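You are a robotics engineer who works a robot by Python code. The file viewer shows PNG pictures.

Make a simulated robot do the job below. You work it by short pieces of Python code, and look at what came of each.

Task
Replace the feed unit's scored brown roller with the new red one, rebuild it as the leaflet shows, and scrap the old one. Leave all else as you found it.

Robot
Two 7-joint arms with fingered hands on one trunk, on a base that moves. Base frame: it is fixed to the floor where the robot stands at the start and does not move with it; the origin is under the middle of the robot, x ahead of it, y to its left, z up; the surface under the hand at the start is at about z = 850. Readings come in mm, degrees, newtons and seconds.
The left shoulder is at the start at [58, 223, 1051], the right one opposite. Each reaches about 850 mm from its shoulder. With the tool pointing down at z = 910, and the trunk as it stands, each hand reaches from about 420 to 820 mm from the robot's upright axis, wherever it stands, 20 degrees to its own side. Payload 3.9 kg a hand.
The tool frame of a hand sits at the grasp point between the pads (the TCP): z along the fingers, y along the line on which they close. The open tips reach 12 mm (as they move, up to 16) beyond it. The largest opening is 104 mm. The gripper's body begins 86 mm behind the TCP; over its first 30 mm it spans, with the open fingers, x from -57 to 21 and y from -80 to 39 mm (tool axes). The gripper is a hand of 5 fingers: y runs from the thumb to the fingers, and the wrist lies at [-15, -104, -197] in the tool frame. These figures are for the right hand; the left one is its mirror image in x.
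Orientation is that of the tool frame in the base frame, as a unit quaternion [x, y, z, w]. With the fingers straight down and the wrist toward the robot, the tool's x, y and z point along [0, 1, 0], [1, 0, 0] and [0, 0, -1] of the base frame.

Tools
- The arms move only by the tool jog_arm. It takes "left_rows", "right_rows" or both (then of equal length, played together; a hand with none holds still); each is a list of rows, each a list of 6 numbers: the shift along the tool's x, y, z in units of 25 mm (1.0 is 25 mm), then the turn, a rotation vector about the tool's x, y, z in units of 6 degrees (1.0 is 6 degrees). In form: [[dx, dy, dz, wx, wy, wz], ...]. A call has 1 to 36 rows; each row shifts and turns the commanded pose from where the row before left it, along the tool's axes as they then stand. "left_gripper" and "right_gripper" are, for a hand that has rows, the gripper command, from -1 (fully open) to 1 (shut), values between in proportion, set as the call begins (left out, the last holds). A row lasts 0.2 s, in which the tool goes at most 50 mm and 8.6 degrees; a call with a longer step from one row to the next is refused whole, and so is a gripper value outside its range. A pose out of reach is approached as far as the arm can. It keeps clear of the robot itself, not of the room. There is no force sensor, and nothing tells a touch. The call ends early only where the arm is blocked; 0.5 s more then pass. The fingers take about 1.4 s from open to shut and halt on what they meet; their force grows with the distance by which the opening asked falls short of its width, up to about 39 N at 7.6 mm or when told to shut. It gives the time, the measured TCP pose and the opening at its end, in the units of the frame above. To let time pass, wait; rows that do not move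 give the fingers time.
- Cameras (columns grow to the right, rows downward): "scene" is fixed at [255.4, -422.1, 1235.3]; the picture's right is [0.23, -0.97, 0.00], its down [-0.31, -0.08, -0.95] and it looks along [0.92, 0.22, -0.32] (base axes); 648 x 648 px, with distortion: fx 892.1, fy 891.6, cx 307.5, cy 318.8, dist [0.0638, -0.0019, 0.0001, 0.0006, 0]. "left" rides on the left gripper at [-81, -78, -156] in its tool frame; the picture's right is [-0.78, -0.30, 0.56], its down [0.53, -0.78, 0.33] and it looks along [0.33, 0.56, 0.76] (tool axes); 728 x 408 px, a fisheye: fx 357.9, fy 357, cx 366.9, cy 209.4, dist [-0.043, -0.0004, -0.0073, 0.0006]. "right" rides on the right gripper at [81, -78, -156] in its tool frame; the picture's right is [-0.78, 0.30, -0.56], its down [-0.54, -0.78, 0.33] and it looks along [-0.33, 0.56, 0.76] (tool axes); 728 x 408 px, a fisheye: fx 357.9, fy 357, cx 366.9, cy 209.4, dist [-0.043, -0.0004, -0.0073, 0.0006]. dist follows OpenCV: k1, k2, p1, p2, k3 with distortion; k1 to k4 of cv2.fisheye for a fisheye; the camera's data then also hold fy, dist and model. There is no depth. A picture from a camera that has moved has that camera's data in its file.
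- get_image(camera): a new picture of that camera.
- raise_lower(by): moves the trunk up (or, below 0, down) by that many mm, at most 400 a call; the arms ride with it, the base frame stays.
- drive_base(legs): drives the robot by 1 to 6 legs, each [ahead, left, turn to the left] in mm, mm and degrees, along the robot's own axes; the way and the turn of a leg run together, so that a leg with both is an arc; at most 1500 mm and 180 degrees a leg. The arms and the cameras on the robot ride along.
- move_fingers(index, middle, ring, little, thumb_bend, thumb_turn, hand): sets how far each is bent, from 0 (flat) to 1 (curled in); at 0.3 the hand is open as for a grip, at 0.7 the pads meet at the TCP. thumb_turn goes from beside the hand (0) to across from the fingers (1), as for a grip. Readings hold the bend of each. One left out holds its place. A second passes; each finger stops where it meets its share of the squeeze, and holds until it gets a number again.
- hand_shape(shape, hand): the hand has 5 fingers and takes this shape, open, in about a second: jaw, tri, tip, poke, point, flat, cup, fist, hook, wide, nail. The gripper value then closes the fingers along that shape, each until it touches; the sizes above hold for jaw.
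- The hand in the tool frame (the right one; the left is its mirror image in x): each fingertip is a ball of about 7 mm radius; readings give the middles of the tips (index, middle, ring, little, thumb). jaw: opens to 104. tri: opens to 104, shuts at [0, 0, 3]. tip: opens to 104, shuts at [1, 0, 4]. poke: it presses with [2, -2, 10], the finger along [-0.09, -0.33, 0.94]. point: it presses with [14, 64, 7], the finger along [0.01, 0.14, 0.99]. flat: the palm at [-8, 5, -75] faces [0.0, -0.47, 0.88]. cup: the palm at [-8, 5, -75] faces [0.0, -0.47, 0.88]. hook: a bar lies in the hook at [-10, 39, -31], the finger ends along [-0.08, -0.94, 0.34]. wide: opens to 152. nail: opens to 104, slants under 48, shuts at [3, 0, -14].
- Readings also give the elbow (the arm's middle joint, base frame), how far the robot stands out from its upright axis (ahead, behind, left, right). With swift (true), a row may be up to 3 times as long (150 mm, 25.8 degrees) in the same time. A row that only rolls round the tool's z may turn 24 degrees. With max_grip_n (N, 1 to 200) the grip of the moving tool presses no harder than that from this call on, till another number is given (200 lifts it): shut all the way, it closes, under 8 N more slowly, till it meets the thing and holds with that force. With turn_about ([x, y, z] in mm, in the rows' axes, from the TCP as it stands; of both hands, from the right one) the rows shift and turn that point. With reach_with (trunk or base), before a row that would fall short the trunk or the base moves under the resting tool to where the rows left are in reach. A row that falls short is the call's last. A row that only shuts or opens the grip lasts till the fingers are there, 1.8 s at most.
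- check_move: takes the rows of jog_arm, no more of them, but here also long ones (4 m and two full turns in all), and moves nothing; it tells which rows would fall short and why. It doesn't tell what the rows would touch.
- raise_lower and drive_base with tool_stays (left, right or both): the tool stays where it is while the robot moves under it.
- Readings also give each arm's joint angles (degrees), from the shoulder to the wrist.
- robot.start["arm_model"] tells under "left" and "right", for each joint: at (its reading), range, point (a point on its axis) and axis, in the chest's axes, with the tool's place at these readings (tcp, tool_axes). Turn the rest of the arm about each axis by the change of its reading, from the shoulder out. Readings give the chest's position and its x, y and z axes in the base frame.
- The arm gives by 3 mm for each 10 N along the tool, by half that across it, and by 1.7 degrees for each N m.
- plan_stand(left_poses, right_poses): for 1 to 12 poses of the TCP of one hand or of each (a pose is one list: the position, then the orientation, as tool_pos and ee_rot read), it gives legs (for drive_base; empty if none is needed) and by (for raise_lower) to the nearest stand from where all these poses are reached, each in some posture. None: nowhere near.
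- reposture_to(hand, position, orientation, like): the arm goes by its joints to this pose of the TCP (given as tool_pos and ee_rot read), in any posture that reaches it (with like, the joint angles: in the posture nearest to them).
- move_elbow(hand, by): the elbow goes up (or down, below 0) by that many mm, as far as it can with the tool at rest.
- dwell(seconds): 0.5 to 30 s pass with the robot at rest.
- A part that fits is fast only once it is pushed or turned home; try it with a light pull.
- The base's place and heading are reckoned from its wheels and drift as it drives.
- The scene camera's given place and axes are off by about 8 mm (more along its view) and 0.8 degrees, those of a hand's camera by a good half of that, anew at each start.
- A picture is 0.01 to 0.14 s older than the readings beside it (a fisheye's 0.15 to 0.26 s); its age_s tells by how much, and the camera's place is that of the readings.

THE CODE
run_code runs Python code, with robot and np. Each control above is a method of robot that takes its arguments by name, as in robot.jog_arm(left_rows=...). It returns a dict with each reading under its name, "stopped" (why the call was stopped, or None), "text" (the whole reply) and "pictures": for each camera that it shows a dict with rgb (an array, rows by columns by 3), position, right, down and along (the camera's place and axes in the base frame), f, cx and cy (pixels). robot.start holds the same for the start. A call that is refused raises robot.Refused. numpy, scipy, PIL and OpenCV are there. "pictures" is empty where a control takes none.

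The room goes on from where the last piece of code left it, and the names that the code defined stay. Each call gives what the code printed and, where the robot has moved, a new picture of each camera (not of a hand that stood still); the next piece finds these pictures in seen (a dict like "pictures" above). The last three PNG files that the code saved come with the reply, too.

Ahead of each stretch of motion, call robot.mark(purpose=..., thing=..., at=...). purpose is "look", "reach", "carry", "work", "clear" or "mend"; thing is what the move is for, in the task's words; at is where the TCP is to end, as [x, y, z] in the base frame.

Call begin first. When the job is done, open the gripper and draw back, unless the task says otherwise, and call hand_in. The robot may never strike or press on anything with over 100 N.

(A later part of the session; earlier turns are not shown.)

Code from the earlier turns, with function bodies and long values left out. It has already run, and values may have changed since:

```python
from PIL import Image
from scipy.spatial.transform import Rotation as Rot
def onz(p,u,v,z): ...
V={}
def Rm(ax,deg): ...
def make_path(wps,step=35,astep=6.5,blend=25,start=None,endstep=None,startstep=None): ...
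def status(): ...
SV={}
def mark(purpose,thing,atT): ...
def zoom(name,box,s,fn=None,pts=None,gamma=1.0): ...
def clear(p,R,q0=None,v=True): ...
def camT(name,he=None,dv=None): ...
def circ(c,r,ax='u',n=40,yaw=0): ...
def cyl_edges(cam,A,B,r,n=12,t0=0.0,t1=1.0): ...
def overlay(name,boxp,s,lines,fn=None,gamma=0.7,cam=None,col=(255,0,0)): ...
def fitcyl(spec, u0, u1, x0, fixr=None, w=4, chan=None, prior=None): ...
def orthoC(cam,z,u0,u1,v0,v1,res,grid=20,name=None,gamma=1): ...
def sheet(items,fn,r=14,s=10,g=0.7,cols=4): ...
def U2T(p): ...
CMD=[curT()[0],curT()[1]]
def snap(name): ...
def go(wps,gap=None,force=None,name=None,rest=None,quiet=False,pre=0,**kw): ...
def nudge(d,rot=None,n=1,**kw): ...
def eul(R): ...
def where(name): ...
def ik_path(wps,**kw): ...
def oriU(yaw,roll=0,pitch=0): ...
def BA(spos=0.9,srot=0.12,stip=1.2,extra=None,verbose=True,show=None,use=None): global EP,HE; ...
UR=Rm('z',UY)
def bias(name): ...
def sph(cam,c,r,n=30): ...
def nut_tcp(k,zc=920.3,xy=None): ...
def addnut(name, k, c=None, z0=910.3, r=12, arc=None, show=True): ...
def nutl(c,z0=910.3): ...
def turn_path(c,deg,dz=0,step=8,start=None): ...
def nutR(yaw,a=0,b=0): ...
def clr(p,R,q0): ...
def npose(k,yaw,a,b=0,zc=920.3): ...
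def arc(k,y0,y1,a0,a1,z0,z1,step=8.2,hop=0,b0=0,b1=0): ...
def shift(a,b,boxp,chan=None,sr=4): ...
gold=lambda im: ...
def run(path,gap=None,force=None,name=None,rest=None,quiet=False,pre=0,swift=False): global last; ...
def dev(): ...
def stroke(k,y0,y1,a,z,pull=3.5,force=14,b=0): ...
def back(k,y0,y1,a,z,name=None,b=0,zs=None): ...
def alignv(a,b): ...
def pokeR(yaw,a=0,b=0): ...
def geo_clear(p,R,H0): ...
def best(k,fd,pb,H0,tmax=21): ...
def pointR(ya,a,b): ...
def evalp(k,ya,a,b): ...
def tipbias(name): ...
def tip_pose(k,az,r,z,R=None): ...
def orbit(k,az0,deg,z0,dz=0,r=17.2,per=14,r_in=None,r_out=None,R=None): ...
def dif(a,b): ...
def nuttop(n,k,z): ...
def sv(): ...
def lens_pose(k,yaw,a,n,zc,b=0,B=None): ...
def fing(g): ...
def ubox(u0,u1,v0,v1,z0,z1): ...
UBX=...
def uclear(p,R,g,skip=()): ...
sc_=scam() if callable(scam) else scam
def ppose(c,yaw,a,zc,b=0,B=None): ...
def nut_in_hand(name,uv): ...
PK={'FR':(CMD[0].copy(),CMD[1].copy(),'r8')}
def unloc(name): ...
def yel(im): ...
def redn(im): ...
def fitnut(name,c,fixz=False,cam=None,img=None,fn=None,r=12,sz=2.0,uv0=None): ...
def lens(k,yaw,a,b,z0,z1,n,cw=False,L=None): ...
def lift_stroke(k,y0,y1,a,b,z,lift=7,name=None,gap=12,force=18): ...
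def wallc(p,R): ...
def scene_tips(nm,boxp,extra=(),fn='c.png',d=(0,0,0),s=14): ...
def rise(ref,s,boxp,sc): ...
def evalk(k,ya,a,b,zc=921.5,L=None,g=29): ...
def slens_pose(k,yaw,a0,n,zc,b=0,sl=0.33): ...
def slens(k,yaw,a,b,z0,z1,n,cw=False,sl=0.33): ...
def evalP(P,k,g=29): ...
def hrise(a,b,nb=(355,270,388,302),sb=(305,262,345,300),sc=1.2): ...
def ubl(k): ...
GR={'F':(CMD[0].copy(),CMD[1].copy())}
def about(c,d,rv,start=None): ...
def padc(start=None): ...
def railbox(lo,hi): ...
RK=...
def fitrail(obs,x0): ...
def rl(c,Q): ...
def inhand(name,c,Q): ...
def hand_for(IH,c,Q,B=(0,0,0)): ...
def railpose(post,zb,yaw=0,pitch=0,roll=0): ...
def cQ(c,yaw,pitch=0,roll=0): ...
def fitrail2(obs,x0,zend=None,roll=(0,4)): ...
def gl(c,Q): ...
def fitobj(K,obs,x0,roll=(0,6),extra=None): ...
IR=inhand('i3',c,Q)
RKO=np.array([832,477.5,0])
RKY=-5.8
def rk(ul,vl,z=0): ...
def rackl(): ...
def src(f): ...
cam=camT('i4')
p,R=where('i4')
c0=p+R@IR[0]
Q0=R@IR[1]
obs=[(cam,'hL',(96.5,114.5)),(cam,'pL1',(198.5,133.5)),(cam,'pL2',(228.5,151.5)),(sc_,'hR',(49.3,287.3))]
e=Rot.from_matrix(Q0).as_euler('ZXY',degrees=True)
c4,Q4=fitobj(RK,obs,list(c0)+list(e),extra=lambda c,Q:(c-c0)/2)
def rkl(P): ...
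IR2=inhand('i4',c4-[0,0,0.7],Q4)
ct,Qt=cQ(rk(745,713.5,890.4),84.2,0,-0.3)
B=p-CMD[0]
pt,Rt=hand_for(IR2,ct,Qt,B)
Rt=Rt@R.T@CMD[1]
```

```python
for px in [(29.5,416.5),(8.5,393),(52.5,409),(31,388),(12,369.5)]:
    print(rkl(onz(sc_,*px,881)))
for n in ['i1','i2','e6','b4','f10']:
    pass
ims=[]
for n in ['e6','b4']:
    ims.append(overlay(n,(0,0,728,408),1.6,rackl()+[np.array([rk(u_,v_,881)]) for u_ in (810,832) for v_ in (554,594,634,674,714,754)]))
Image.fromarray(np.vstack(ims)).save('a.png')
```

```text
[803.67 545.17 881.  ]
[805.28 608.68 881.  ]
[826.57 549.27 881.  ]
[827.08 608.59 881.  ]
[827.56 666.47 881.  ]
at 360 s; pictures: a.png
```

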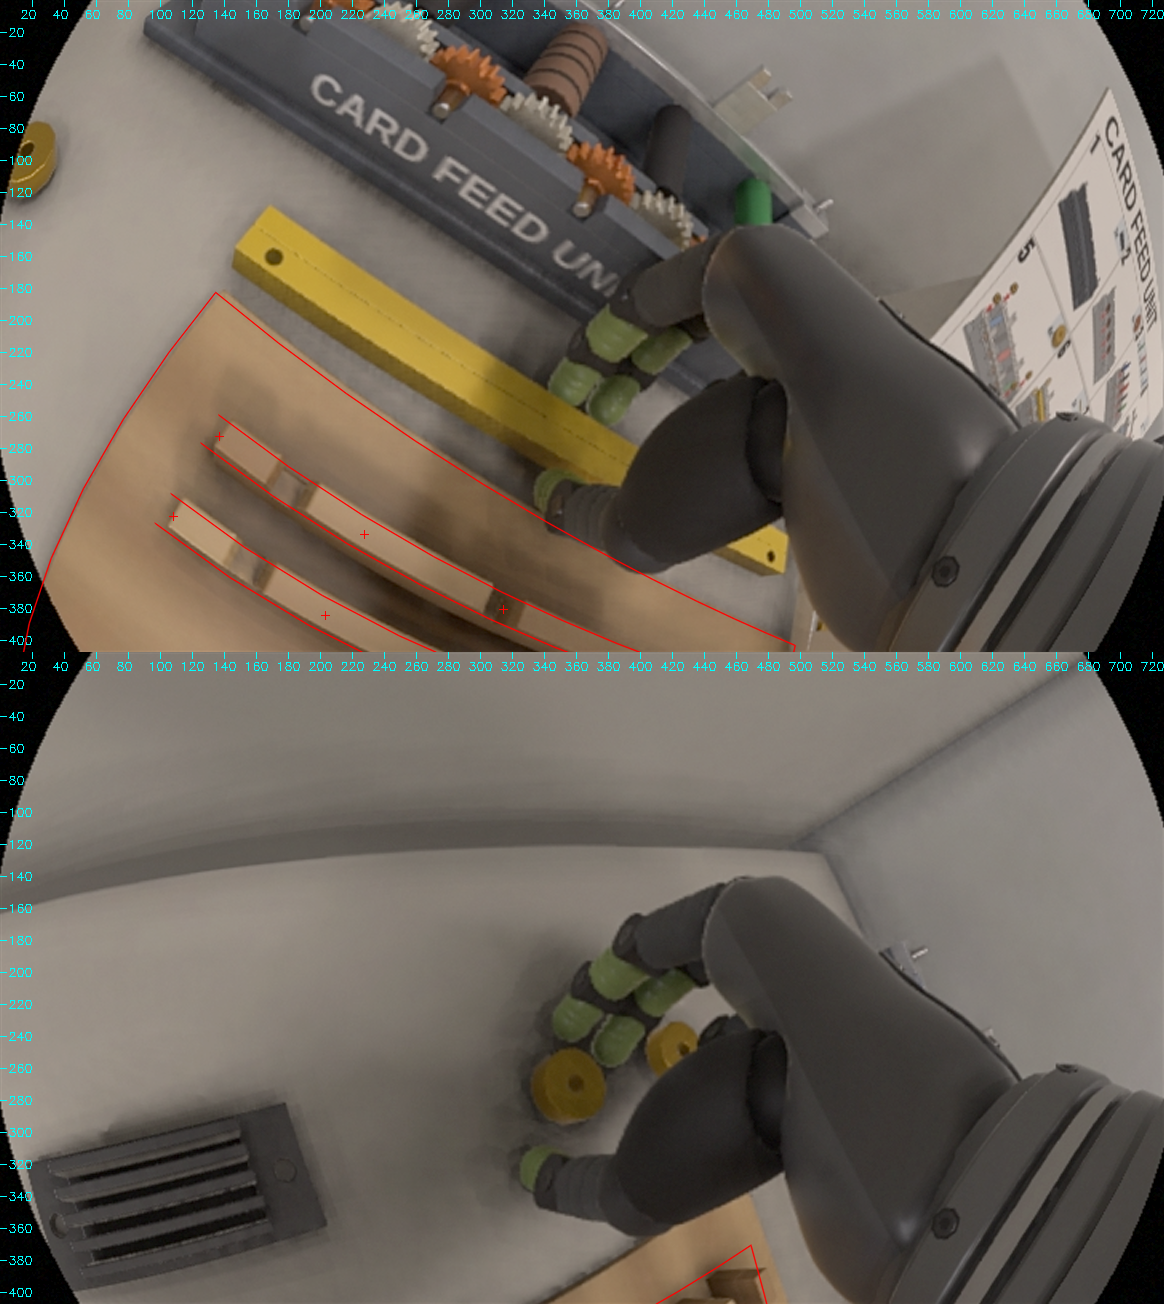

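```python
mark('carry','rear rail',pt)
go([(pt+[0,0,25],Rt),(pt,Rt)],step=18,endstep=3,name='i5')
cam=camT('i5'); p,R=where('i5')
c5=p+R@IR2[0]; Q5=R@IR2[1]; print(c5,rkl(c5),Rot.from_matrix(Q5).as_euler('ZXY',degrees=True))
overlay('i5',(40,60,540,400),3,rl(c5,Q5)+rackl(),'a.png')
overlay(SV['i5'],(0,240,240,480),5,rl(c5,Q5),'b.png',cam=sc_)
```

```text
t 361.9 TCP [749.84 695.14 891.7 ] yaw/roll/pitch [82.46  4.76  1.28] gap 2.4 stopped None
  q [35.6, 86.1, -56.1, 119.9, 70.1, -31.8, 11.4] elbow [ 730.45  286.68 1174.2 ] chest [ 244.58  546.9  1198.9 ]
  tips [[7.4, 5.7, 4.8], [-9.4, 6.4, 3.7], [-25.1, -5.2, -65.2], [-37.9, -5.8, -71.5], [-1.8, -9.2, 1.9]] [0.7, 0.7, 1.0, 1.0, 0.68, 1.0]
  read-cmd [ 1.26 -3.14  0.49] [-0.02 -0.14  0.03]
i5 true [749.84 695.14 891.7 ] [82.46  4.76  1.28] true-cmd [ 1.26 -3.14  0.49] [-0.02 -0.14  0.03]
[729.91 697.24 890.33] [746.72 714.3  890.33] [84.09 -0.27 -0.08]
at 362 s; pictures: scene, right, a.png, b.png
```

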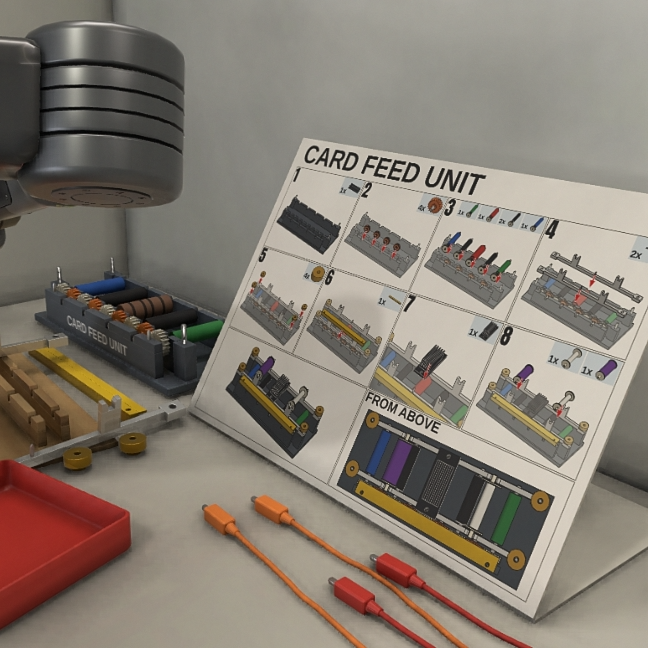

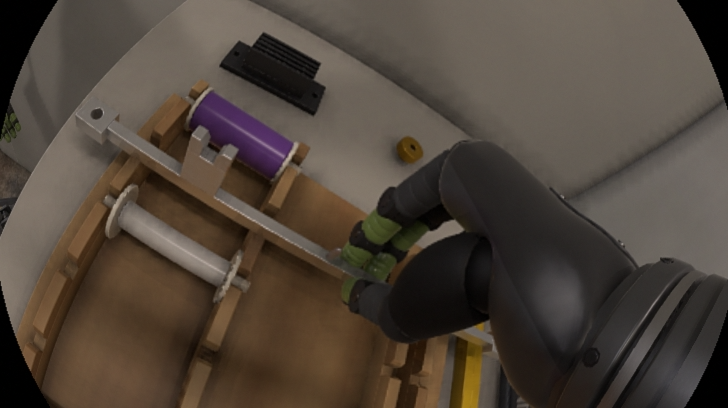

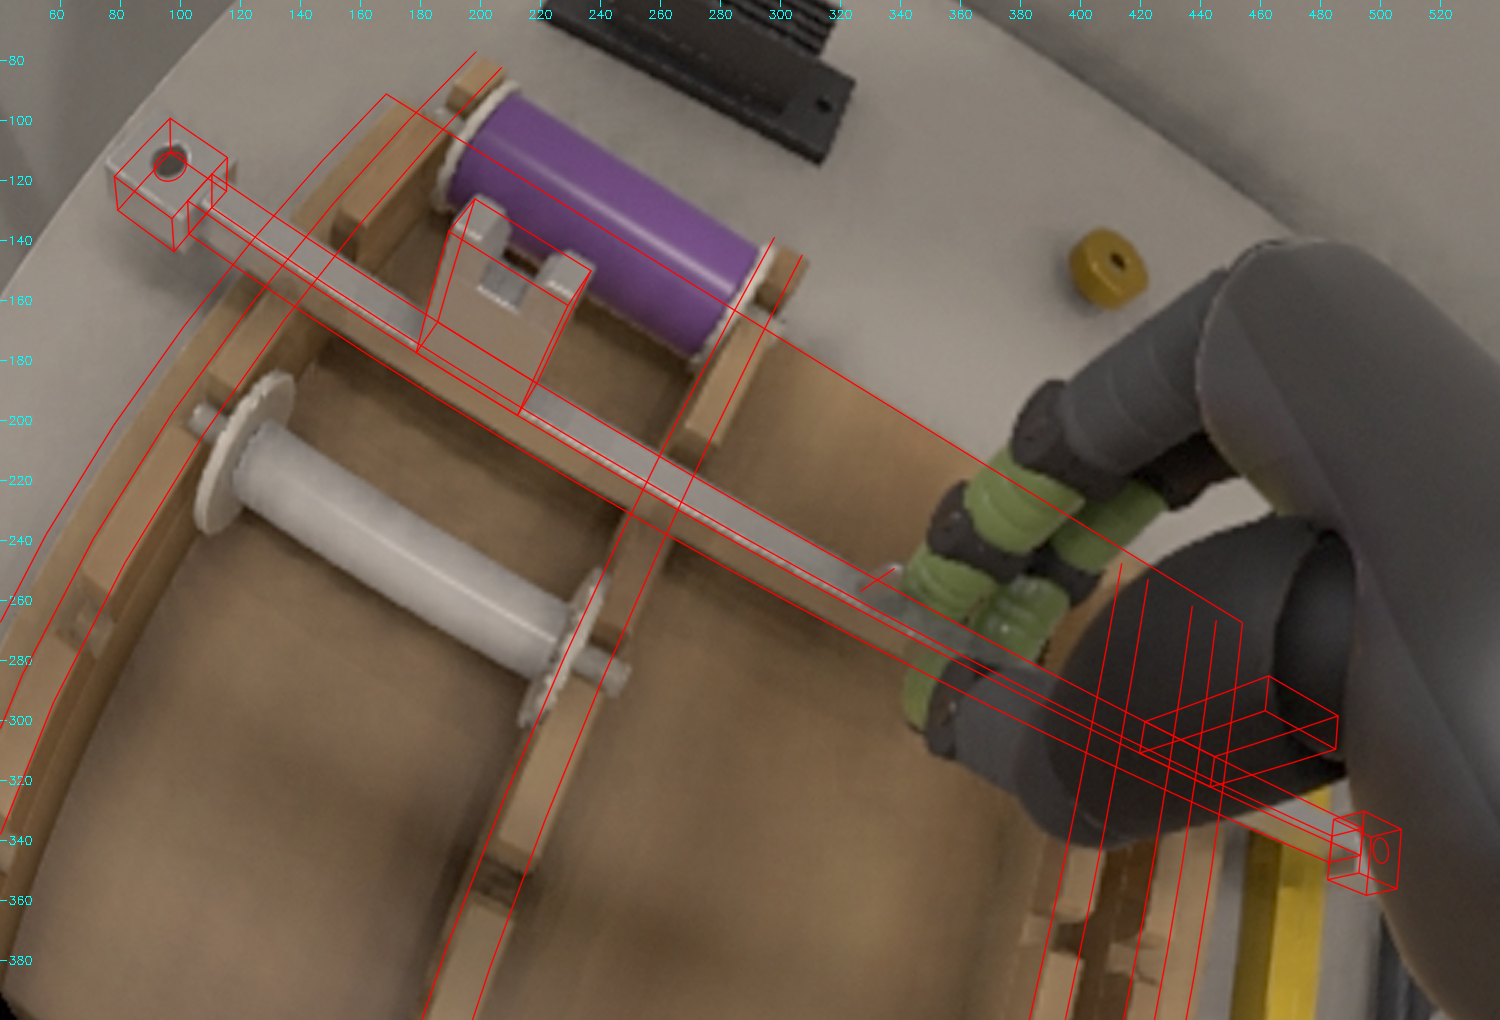

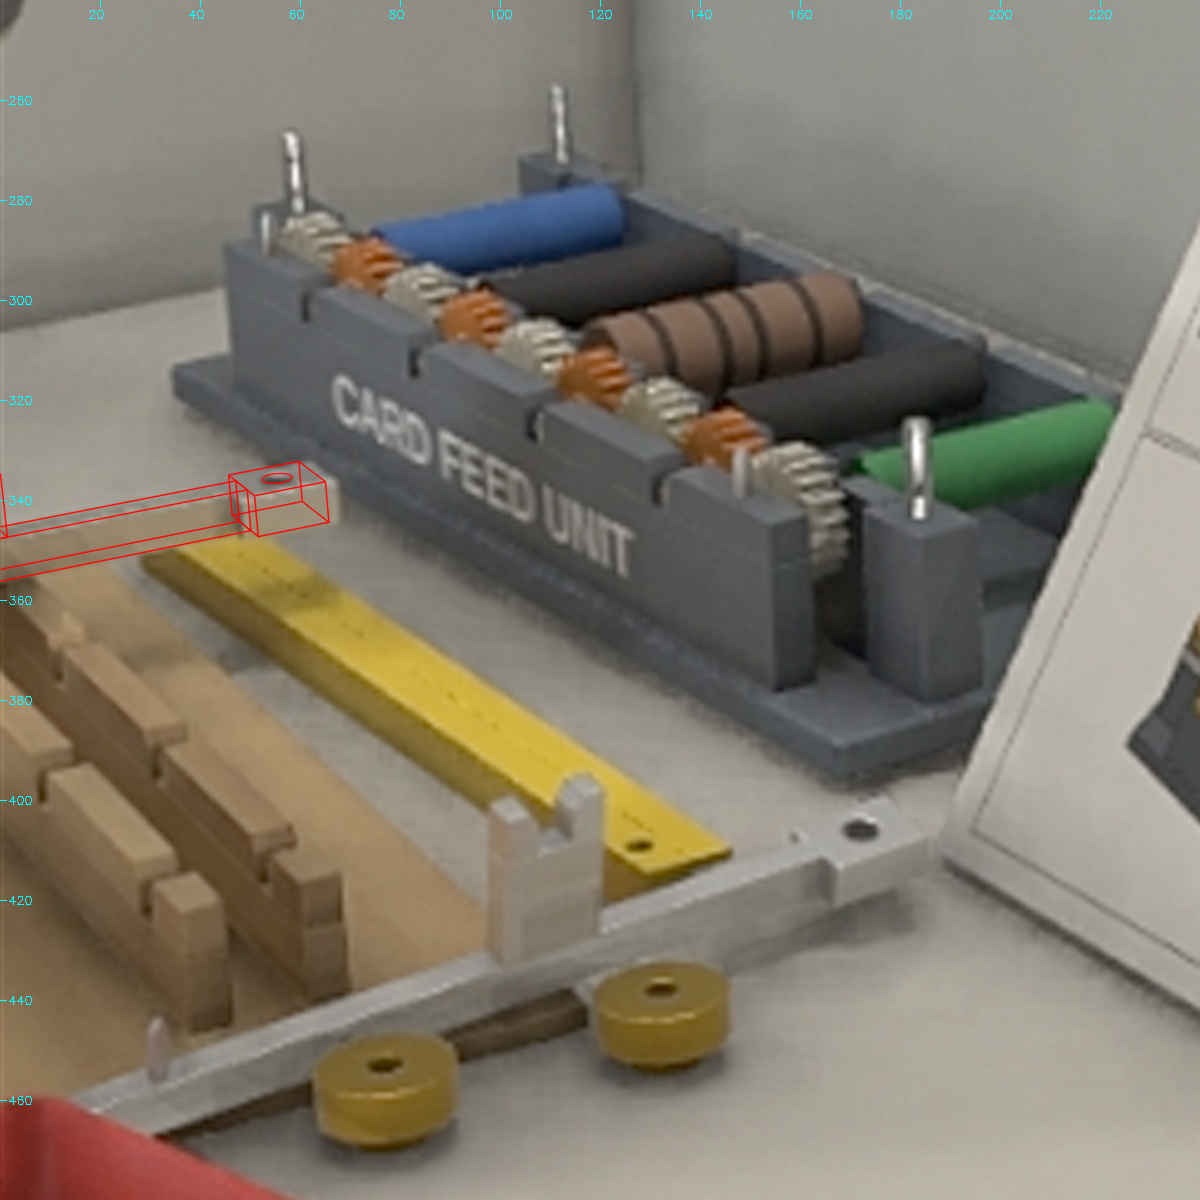

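```python
mark('clear','rear rail',CMD[0])
nudge([0,0,-0.6],n=1,gap=19,rest=3,name='i6')
PK['B']=(CMD[0].copy(),CMD[1].copy(),'i6')
cam=camT('i6')
overlay('i6',(40,60,540,400),3,rl(c5,Q5),'a.png')
overlay(SV['i6'],(0,240,240,480),5,rl(c5,Q5),'b.png',cam=sc_)
```

```text
t 363.7 TCP [749.86 695.27 891.2 ] yaw/roll/pitch [82.46  4.76  1.28] gap 21.0 stopped None
  q [35.6, 86.1, -56.1, 119.9, 70.0, -31.8, 11.3] elbow [ 733.45  289.02 1173.6 ] chest [ 244.44  546.92 1198.9 ]
  tips [[7.6, 15.1, 3.4], [-9.7, 16.9, 4.4], [-24.8, -6.5, -55.4], [-36.0, -8.1, -62.6], [-1.0, -18.3, 2.9]] [0.63, 0.63, 0.95, 0.97, 0.61, 1.0]
  read-cmd [ 1.28 -3.    0.59] [-0.02 -0.14  0.03]
at 364 s; pictures: scene, right, a.png, b.png
```

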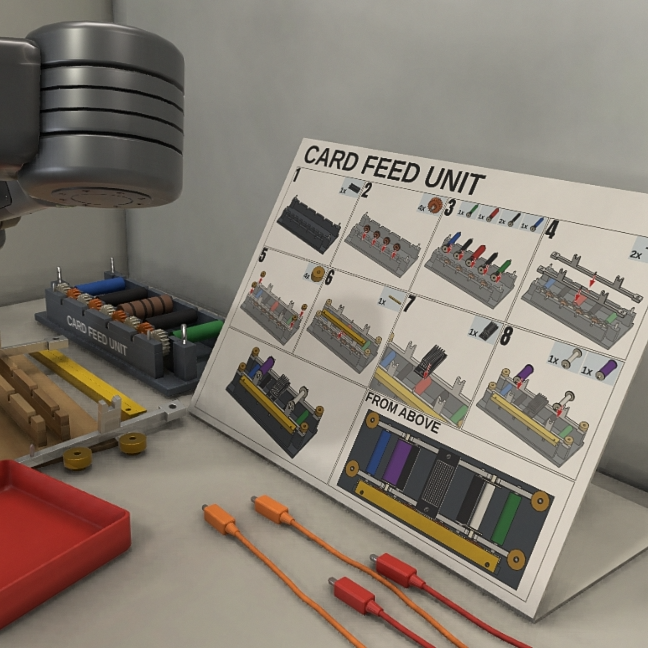

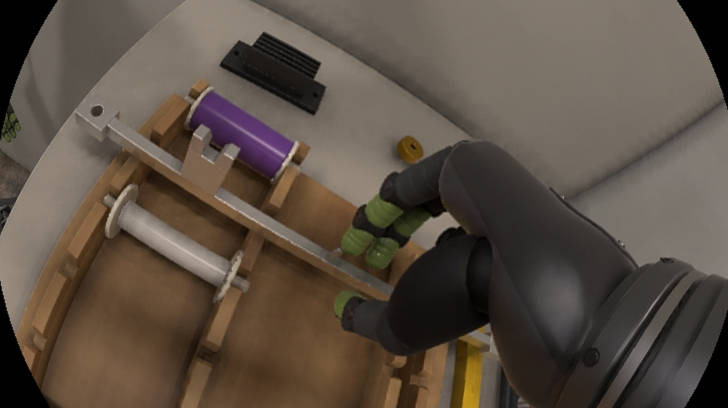

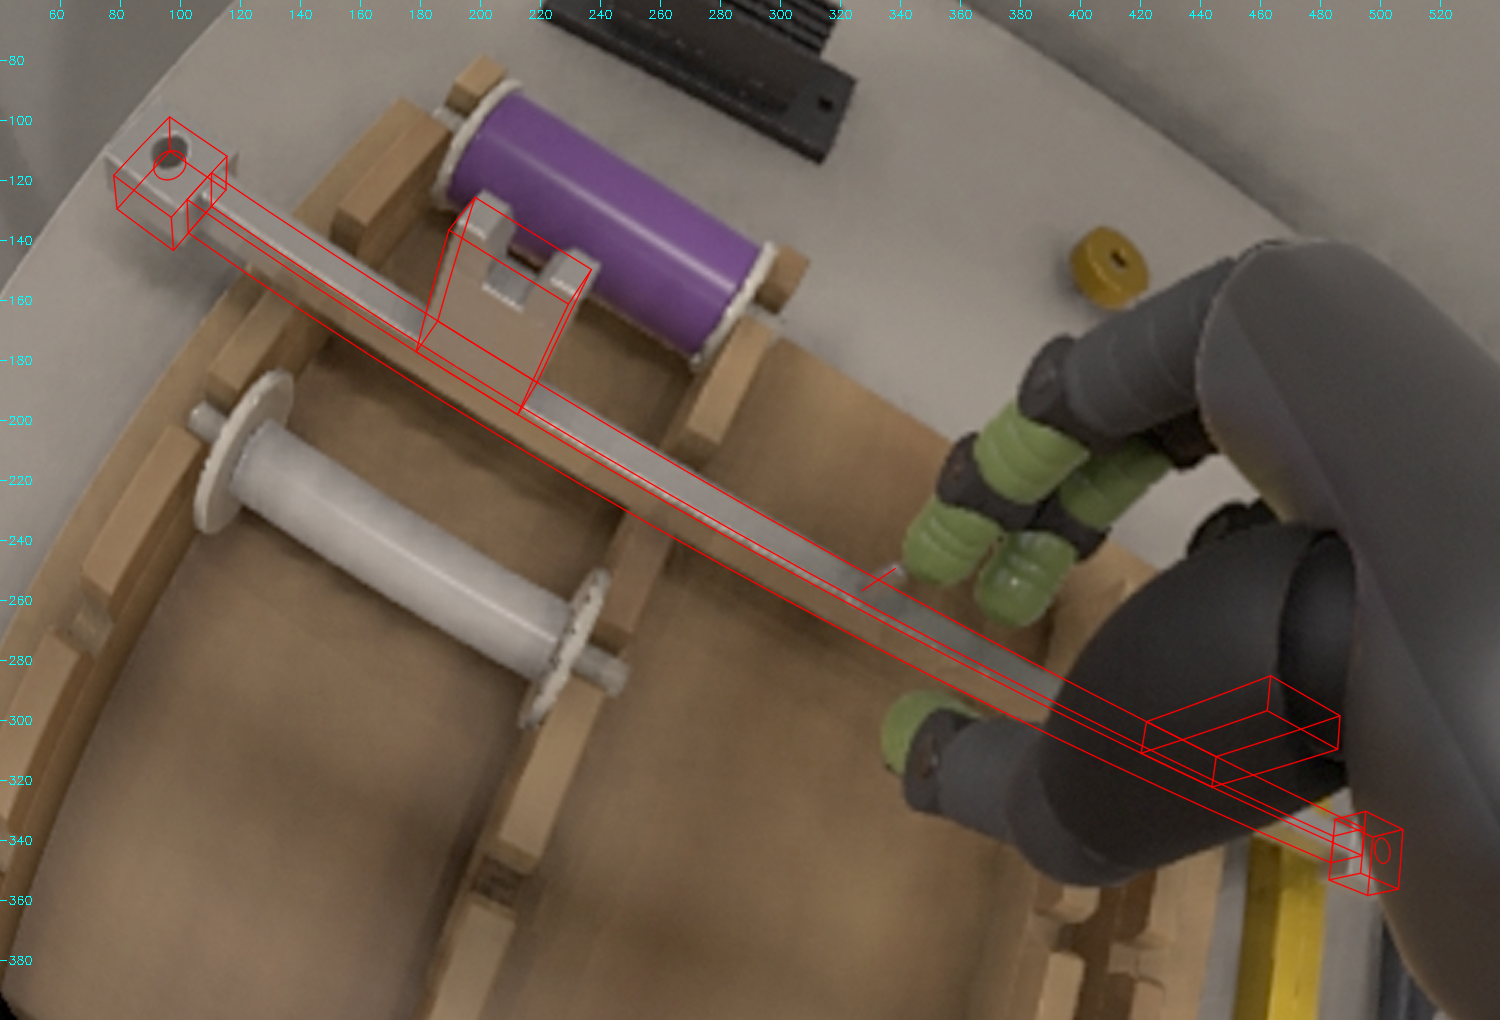

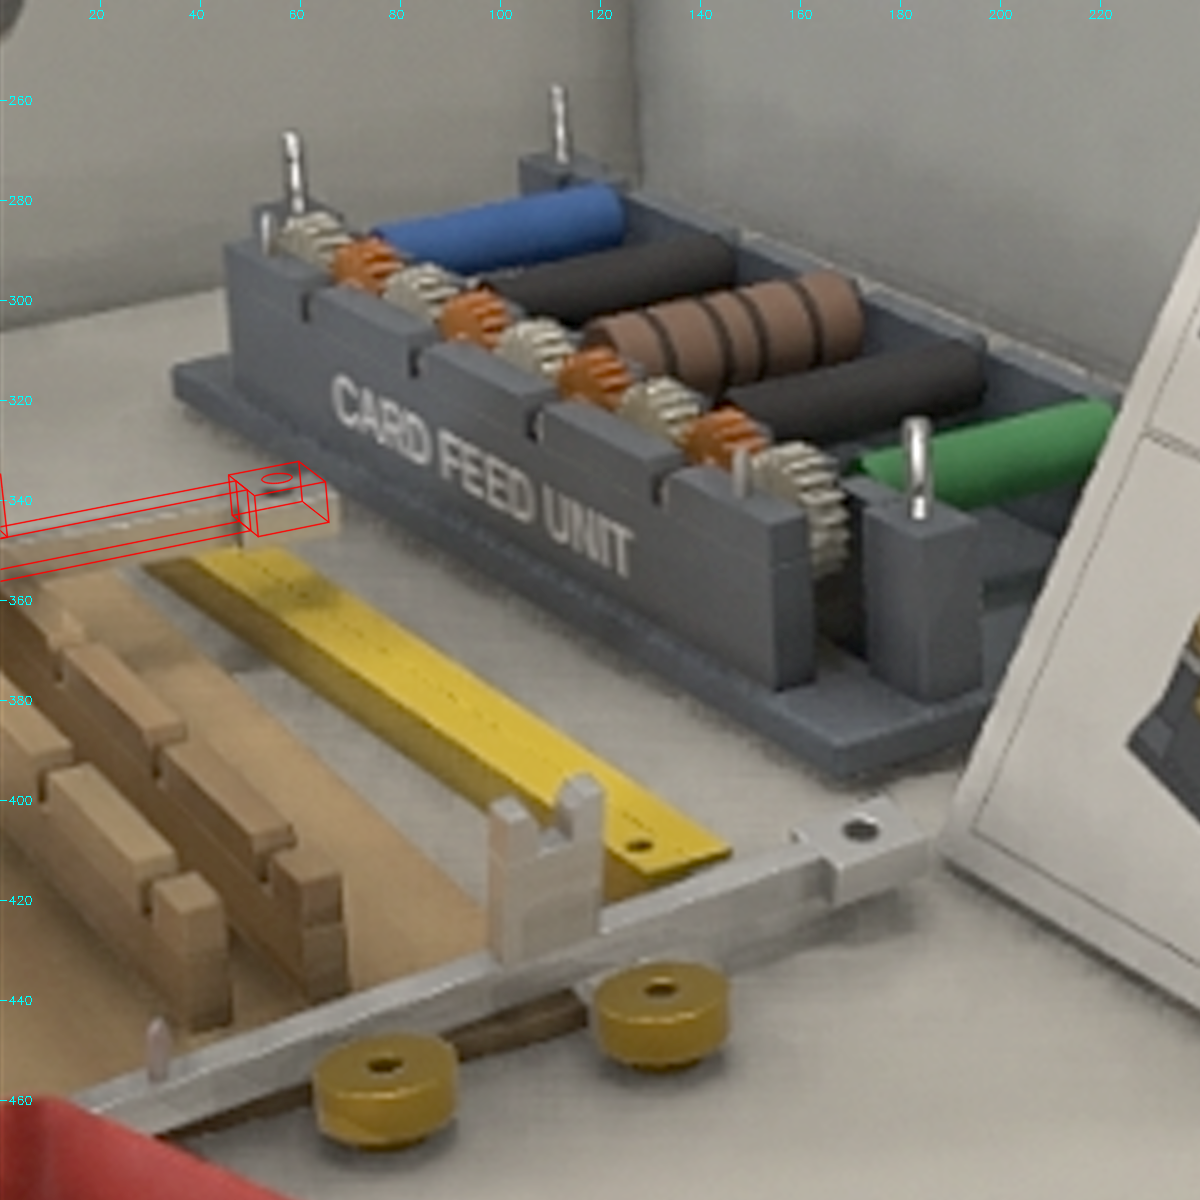

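```python
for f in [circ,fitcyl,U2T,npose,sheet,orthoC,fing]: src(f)
print(UBX)
ims=[zoom(n,(0,0,728,408),1,gamma=0.7) for n in ['i0','i1','i3','e0','e1','e3','d0','d1']]
Image.fromarray(np.vstack([np.hstack(ims[i:i+2]) for i in range(0,8,2)])).save('a.png')
```

```text
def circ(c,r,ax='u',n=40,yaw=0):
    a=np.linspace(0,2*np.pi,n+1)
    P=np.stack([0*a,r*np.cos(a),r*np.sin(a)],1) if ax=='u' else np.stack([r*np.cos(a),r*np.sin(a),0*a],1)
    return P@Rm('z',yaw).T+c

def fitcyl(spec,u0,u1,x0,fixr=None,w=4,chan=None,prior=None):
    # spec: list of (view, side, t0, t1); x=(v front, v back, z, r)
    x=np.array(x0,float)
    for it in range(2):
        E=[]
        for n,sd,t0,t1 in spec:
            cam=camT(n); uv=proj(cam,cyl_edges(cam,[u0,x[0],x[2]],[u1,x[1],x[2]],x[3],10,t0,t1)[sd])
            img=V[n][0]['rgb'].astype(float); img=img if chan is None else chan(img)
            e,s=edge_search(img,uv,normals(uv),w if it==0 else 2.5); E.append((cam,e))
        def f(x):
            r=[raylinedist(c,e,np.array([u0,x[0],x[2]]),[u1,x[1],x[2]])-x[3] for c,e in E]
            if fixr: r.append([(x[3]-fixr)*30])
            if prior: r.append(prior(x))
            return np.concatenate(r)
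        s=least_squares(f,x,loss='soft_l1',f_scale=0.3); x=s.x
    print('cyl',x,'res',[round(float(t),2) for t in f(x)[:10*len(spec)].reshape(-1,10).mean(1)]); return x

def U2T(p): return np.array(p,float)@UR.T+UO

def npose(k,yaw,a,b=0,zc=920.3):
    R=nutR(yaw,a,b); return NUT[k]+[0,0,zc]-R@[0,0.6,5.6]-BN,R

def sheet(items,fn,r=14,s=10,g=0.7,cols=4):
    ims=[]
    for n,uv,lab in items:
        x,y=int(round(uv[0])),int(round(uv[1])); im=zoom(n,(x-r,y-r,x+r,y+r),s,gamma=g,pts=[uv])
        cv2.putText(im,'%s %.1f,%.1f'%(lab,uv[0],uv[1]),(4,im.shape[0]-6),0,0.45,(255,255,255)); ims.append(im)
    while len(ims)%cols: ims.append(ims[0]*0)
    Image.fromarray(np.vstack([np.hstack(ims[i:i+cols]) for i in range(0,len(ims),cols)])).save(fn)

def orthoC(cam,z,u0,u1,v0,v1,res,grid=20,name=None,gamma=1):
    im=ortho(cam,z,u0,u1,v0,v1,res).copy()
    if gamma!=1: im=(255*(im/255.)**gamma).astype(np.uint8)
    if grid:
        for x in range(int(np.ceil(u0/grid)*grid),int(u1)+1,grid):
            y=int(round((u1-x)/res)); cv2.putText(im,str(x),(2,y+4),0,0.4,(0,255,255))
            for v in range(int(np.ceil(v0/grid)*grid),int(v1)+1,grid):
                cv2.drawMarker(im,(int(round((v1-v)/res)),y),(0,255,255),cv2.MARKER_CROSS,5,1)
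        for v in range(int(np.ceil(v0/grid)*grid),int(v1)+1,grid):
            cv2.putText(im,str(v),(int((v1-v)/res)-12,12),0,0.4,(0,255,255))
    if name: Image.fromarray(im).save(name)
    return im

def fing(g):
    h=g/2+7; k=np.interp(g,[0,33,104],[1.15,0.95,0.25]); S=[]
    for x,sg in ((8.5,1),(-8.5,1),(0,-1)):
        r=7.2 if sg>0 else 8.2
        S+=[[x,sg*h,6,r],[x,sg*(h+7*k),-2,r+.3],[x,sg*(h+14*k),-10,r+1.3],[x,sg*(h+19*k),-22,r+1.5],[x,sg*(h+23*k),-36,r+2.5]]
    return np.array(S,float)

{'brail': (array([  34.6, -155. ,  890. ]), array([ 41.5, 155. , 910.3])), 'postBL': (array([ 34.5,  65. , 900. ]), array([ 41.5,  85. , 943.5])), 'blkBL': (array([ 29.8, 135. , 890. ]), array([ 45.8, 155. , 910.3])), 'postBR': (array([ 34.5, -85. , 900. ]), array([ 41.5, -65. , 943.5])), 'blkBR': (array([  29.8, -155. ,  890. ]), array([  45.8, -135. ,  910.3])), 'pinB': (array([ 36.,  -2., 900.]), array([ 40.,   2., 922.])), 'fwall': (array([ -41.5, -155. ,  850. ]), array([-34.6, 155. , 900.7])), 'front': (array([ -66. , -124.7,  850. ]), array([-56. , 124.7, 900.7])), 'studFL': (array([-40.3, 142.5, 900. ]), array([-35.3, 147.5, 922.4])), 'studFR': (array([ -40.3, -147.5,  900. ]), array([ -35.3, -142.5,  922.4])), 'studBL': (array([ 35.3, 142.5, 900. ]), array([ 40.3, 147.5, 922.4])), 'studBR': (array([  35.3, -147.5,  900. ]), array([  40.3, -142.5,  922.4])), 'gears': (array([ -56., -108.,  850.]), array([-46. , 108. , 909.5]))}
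at 364 s; pictures: a.png
```

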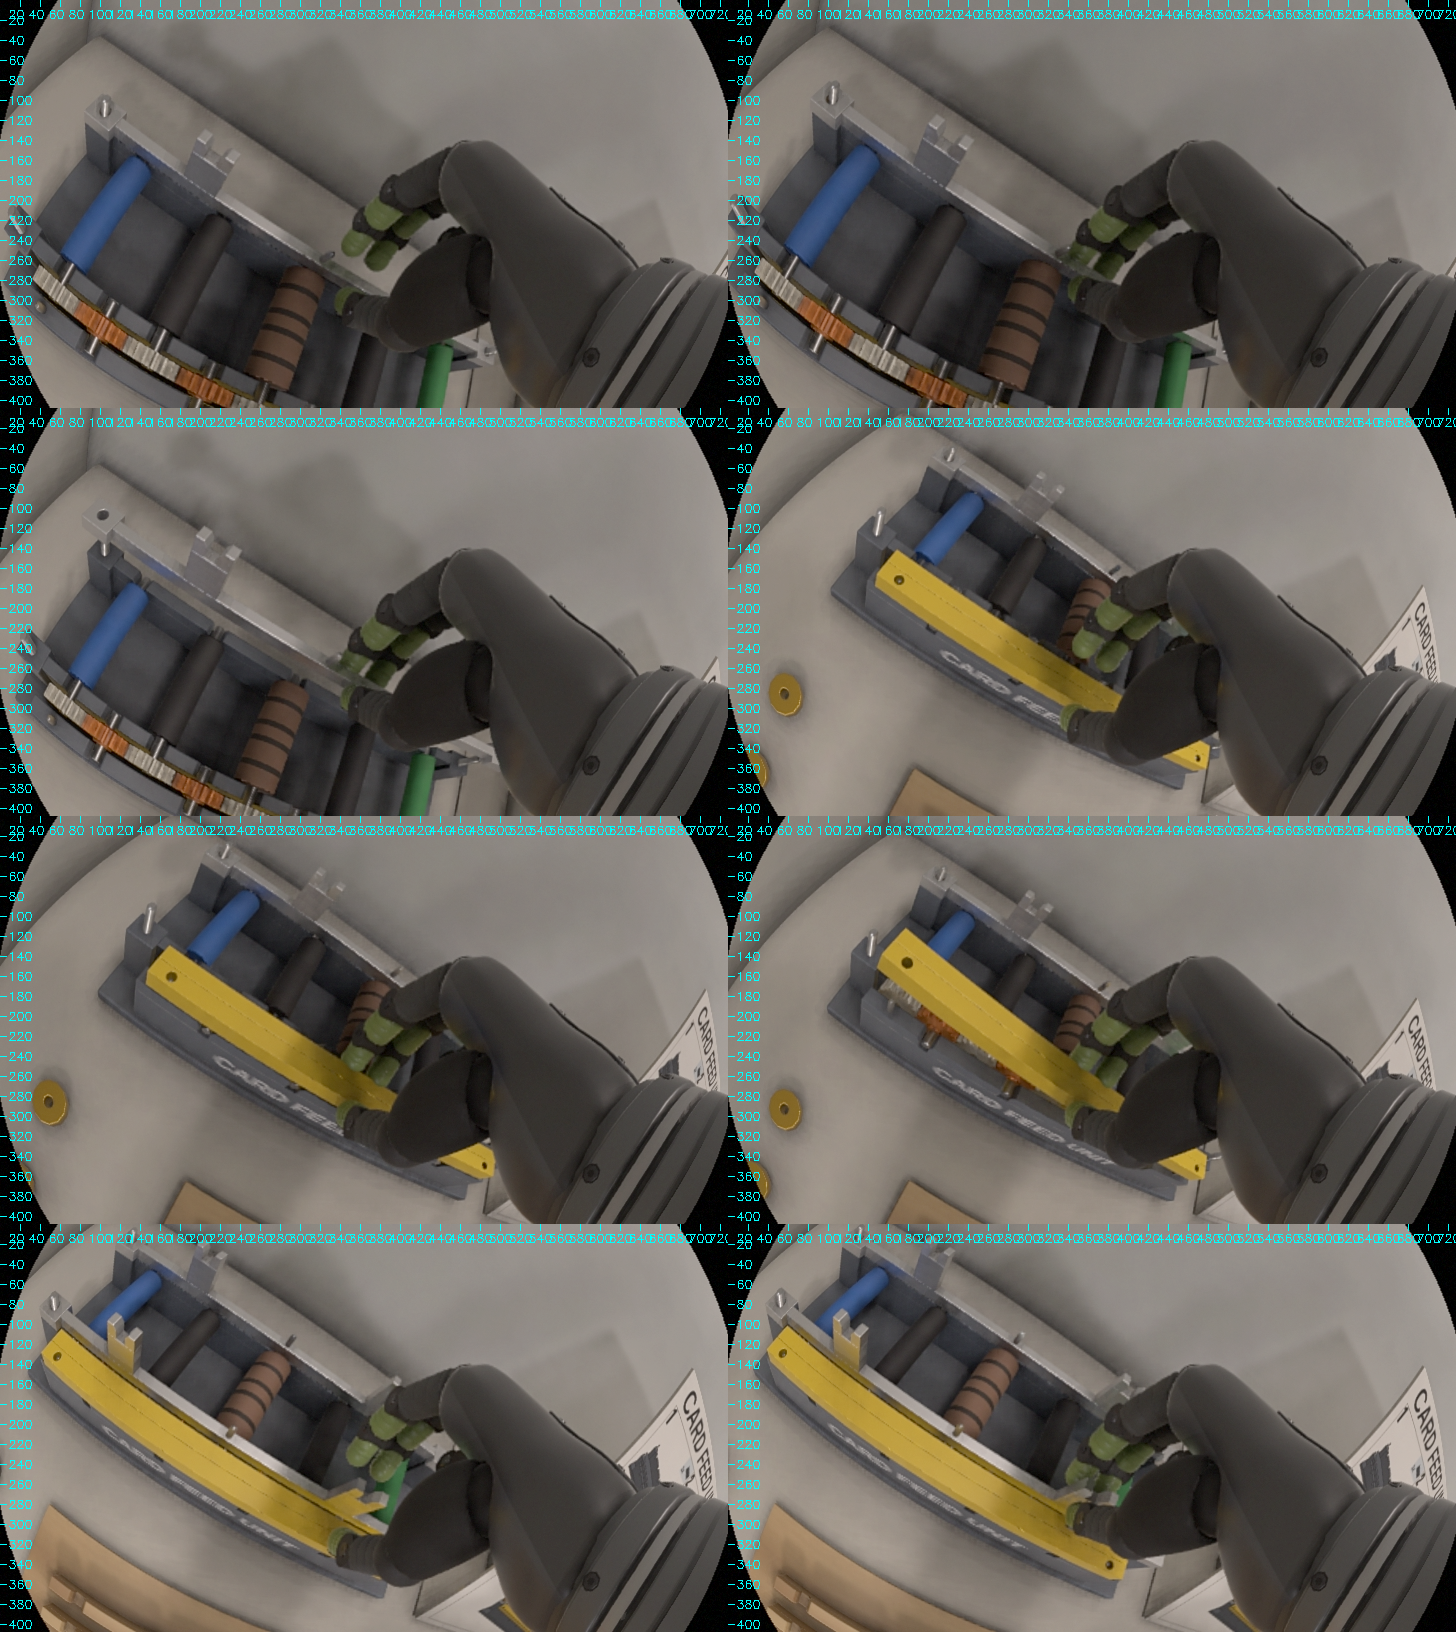

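```python
def rollerl(c,Q,cam,r=11,u0=-32,u1=32,gear=True,ra=3):
    c=np.array(c,float); W=lambda P: np.array(P)@Q.T+c
    L_=[W(circ([u0,0,0],r)),W(circ([u1,0,0],r))]
    L_+=list(cyl_edges(cam,W([u0,0,0]),W([u1,0,0]),r,10,0,1))
    if gear:
        L_+=[W(circ([-55,0,0],13)),W(circ([-47,0,0],13)),W(circ([44,0,0],ra))]
        L_+=list(cyl_edges(cam,W([-47,0,0]),W([u0,0,0]),ra,4,0,1))+list(cyl_edges(cam,W([u1,0,0]),W([44,0,0]),ra,4,0,1))
    return L_
def unitrollers(cam,mid=True):
    L_=rollerl(U2T([0,0,896]),UR,cam) if mid else []
    for v_ in (47,-47,94,-94): L_+=rollerl(U2T([0,v_,896]),UR,cam,r=7,gear=False)
    return L_
a=overlay('i3',(130,200,400,408),4,unitrollers(camT('i3')))
b=overlay('d0',(130,60,400,268),4,unitrollers(camT('d0')))
Image.fromarray(np.vstack([a,b])).save('a.png')
overlay(SV['i6'],(60,260,220,370),8,unitrollers(sc_),'b.png',cam=sc_)
```

```text
at 364 s; pictures: a.png, b.png
```

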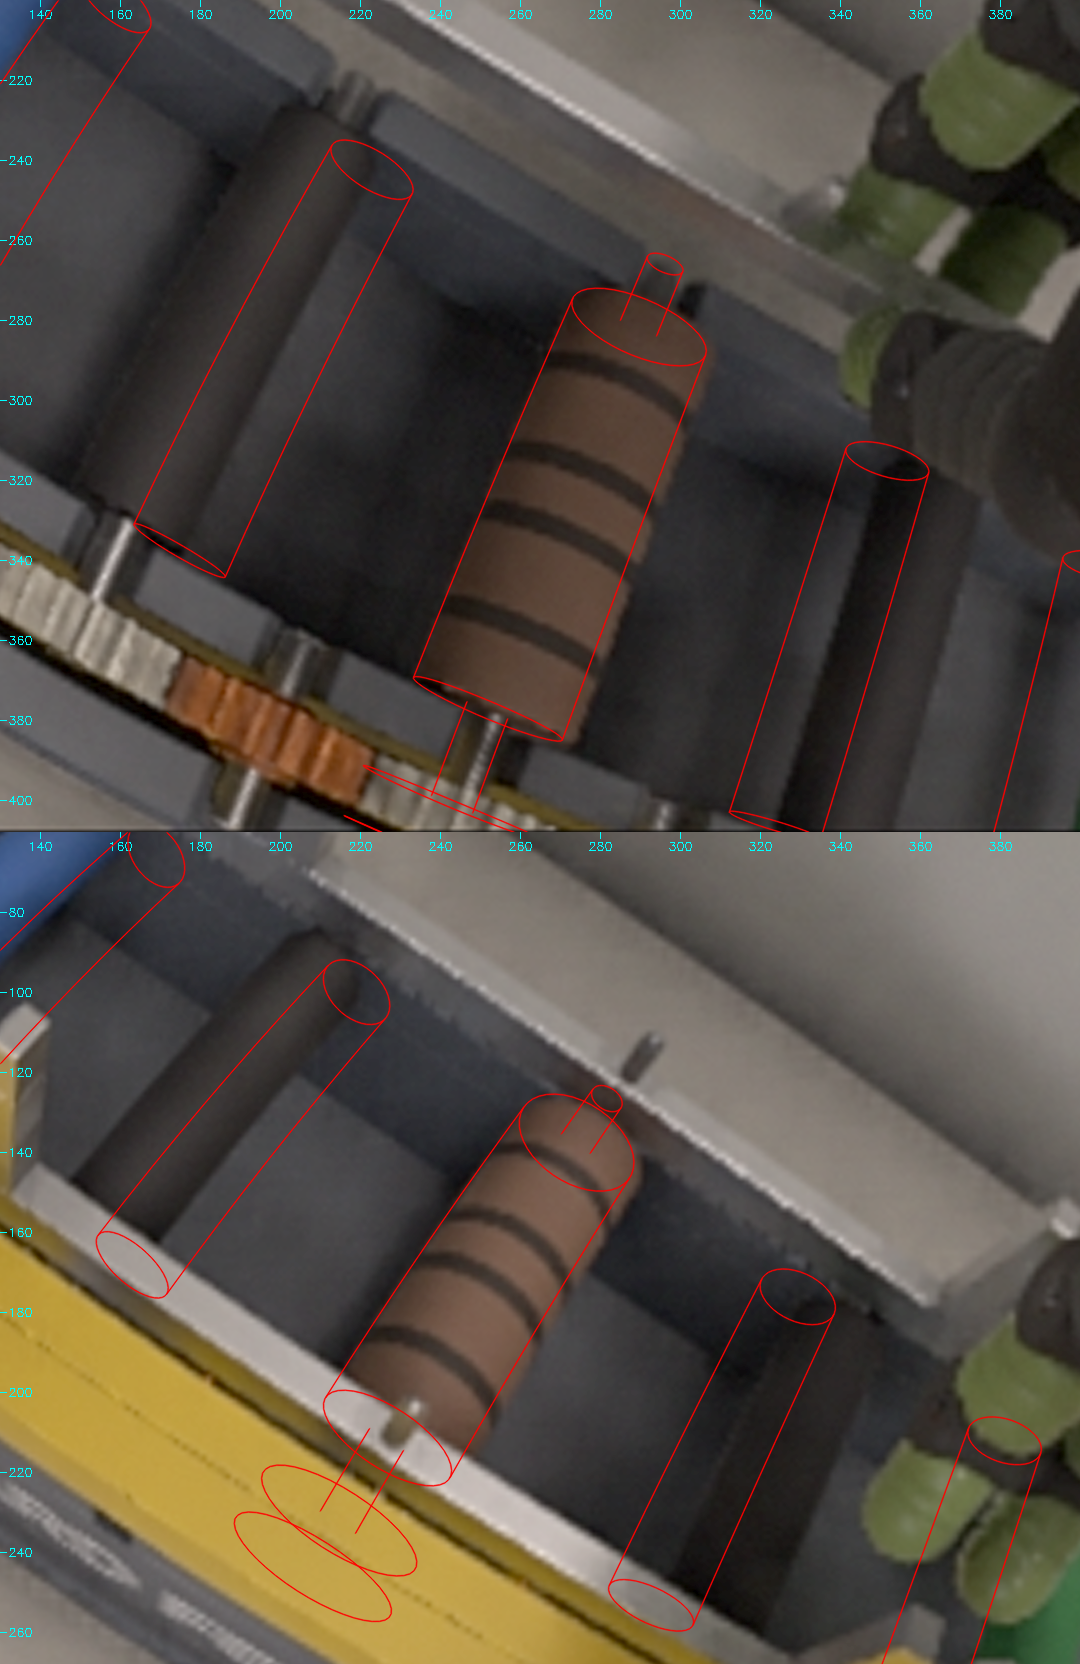

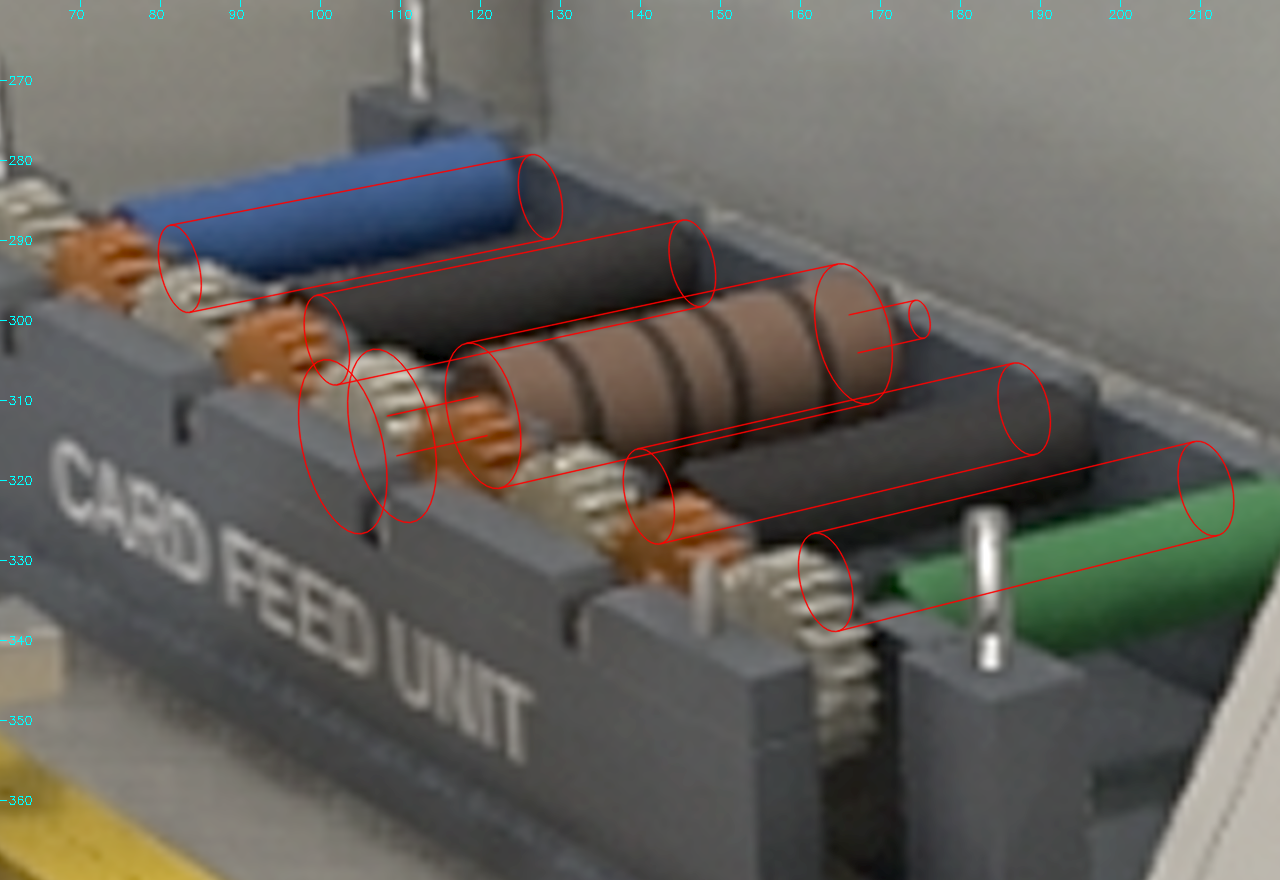

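```python
RRO=oriU(90)
pg=U2T([-3,-0.8,895.3])-RRO@[0,0.0,5.2]
print(pg)
Bb=np.array([1.5,-1.5,1.0])
wps=[(CMD[0]+[0,0,45],None),(np.array([800,698,965.]),RRO),(pg-Bb+[-10,0,62],RRO),(pg-Bb+[0,0,26],RRO)]
ik_path(wps); clear(pg,RRO); print(uclear(pg,RRO,38,('brail','postBL','postBR','pinB','blkBL','blkBR'))[:2])
```

```text
[993.19 696.02 900.5 ]
11 rows; leaflet 63 wall 56 ikerr 0.0 end q [ 59.  61. -46.  53.  98. -69. -54.] elbow [ 764.  411. 1117.]
p [993.19 696.02 900.5 ] q [ 56.  59. -44.  51.  98. -67. -57.] err 0.0 elb [ 761.  415. 1105.] leaf hand 59 arm 54 wall 55
(np.float64(15.7), 'fwall')
at 364 s; pictures: none, as the robot has not moved
```

```python
mark('reach','scored brown roller',pg)
path=make_path(wps,start=CMD,step=35)
run(path[:3],quiet=True)
run(path[3:],gap=38,name='j0')
cam=camT('j0'); where('j0')
def unitrollers(cam,mid=True):
    L_=rollerl(U2T([0.5,-0.8,895.3]),UR,cam,r=11.5) if mid else []
    for v_ in (56,-56,112,-112): L_+=rollerl(U2T([0.5,v_-0.8,895.3]),UR,cam,r=8,gear=False)
    return L_
def studl(): return [np.array([U2T([a,b,900.7]),U2T([a,b,922.4])]) for a in (-37.8,37.8) for b in (145,-145)]
overlay('j0',(150,100,500,408),4,unitrollers(cam)+studl(),'a.png')
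overlay(SV['j0'],(40,220,220,370),7,unitrollers(sc_)+studl(),'b.png',cam=sc_)
```

```text
t 366.9 TCP [993.64 696.96 926.5 ] yaw/roll/pitch [89.73 -0.03  0.11] gap 38.6 stopped None
  q [59.7, 61.9, -47.9, 53.9, 99.7, -68.7, -54.1] elbow [ 764.54  408.74 1121.5 ] chest [ 243.86  548.46 1197.7 ]
  tips [[9.0, 26.1, 3.4], [-8.8, 25.6, 3.5], [-24.6, -7.4, -55.2], [-36.0, -8.1, -62.6], [0.1, -26.4, 3.0]] [0.55, 0.56, 0.95, 0.97, 0.54, 1.0]
  read-cmd [ 1.95 -0.57  1.  ] [-0.03  0.11  0.18]
j0 true [993.64 696.96 926.5 ] [89.73 -0.03  0.11] true-cmd [ 1.95 -0.57  1.  ] [-0.03  0.11  0.18]
at 367 s; pictures: scene, right, a.png, b.png
```

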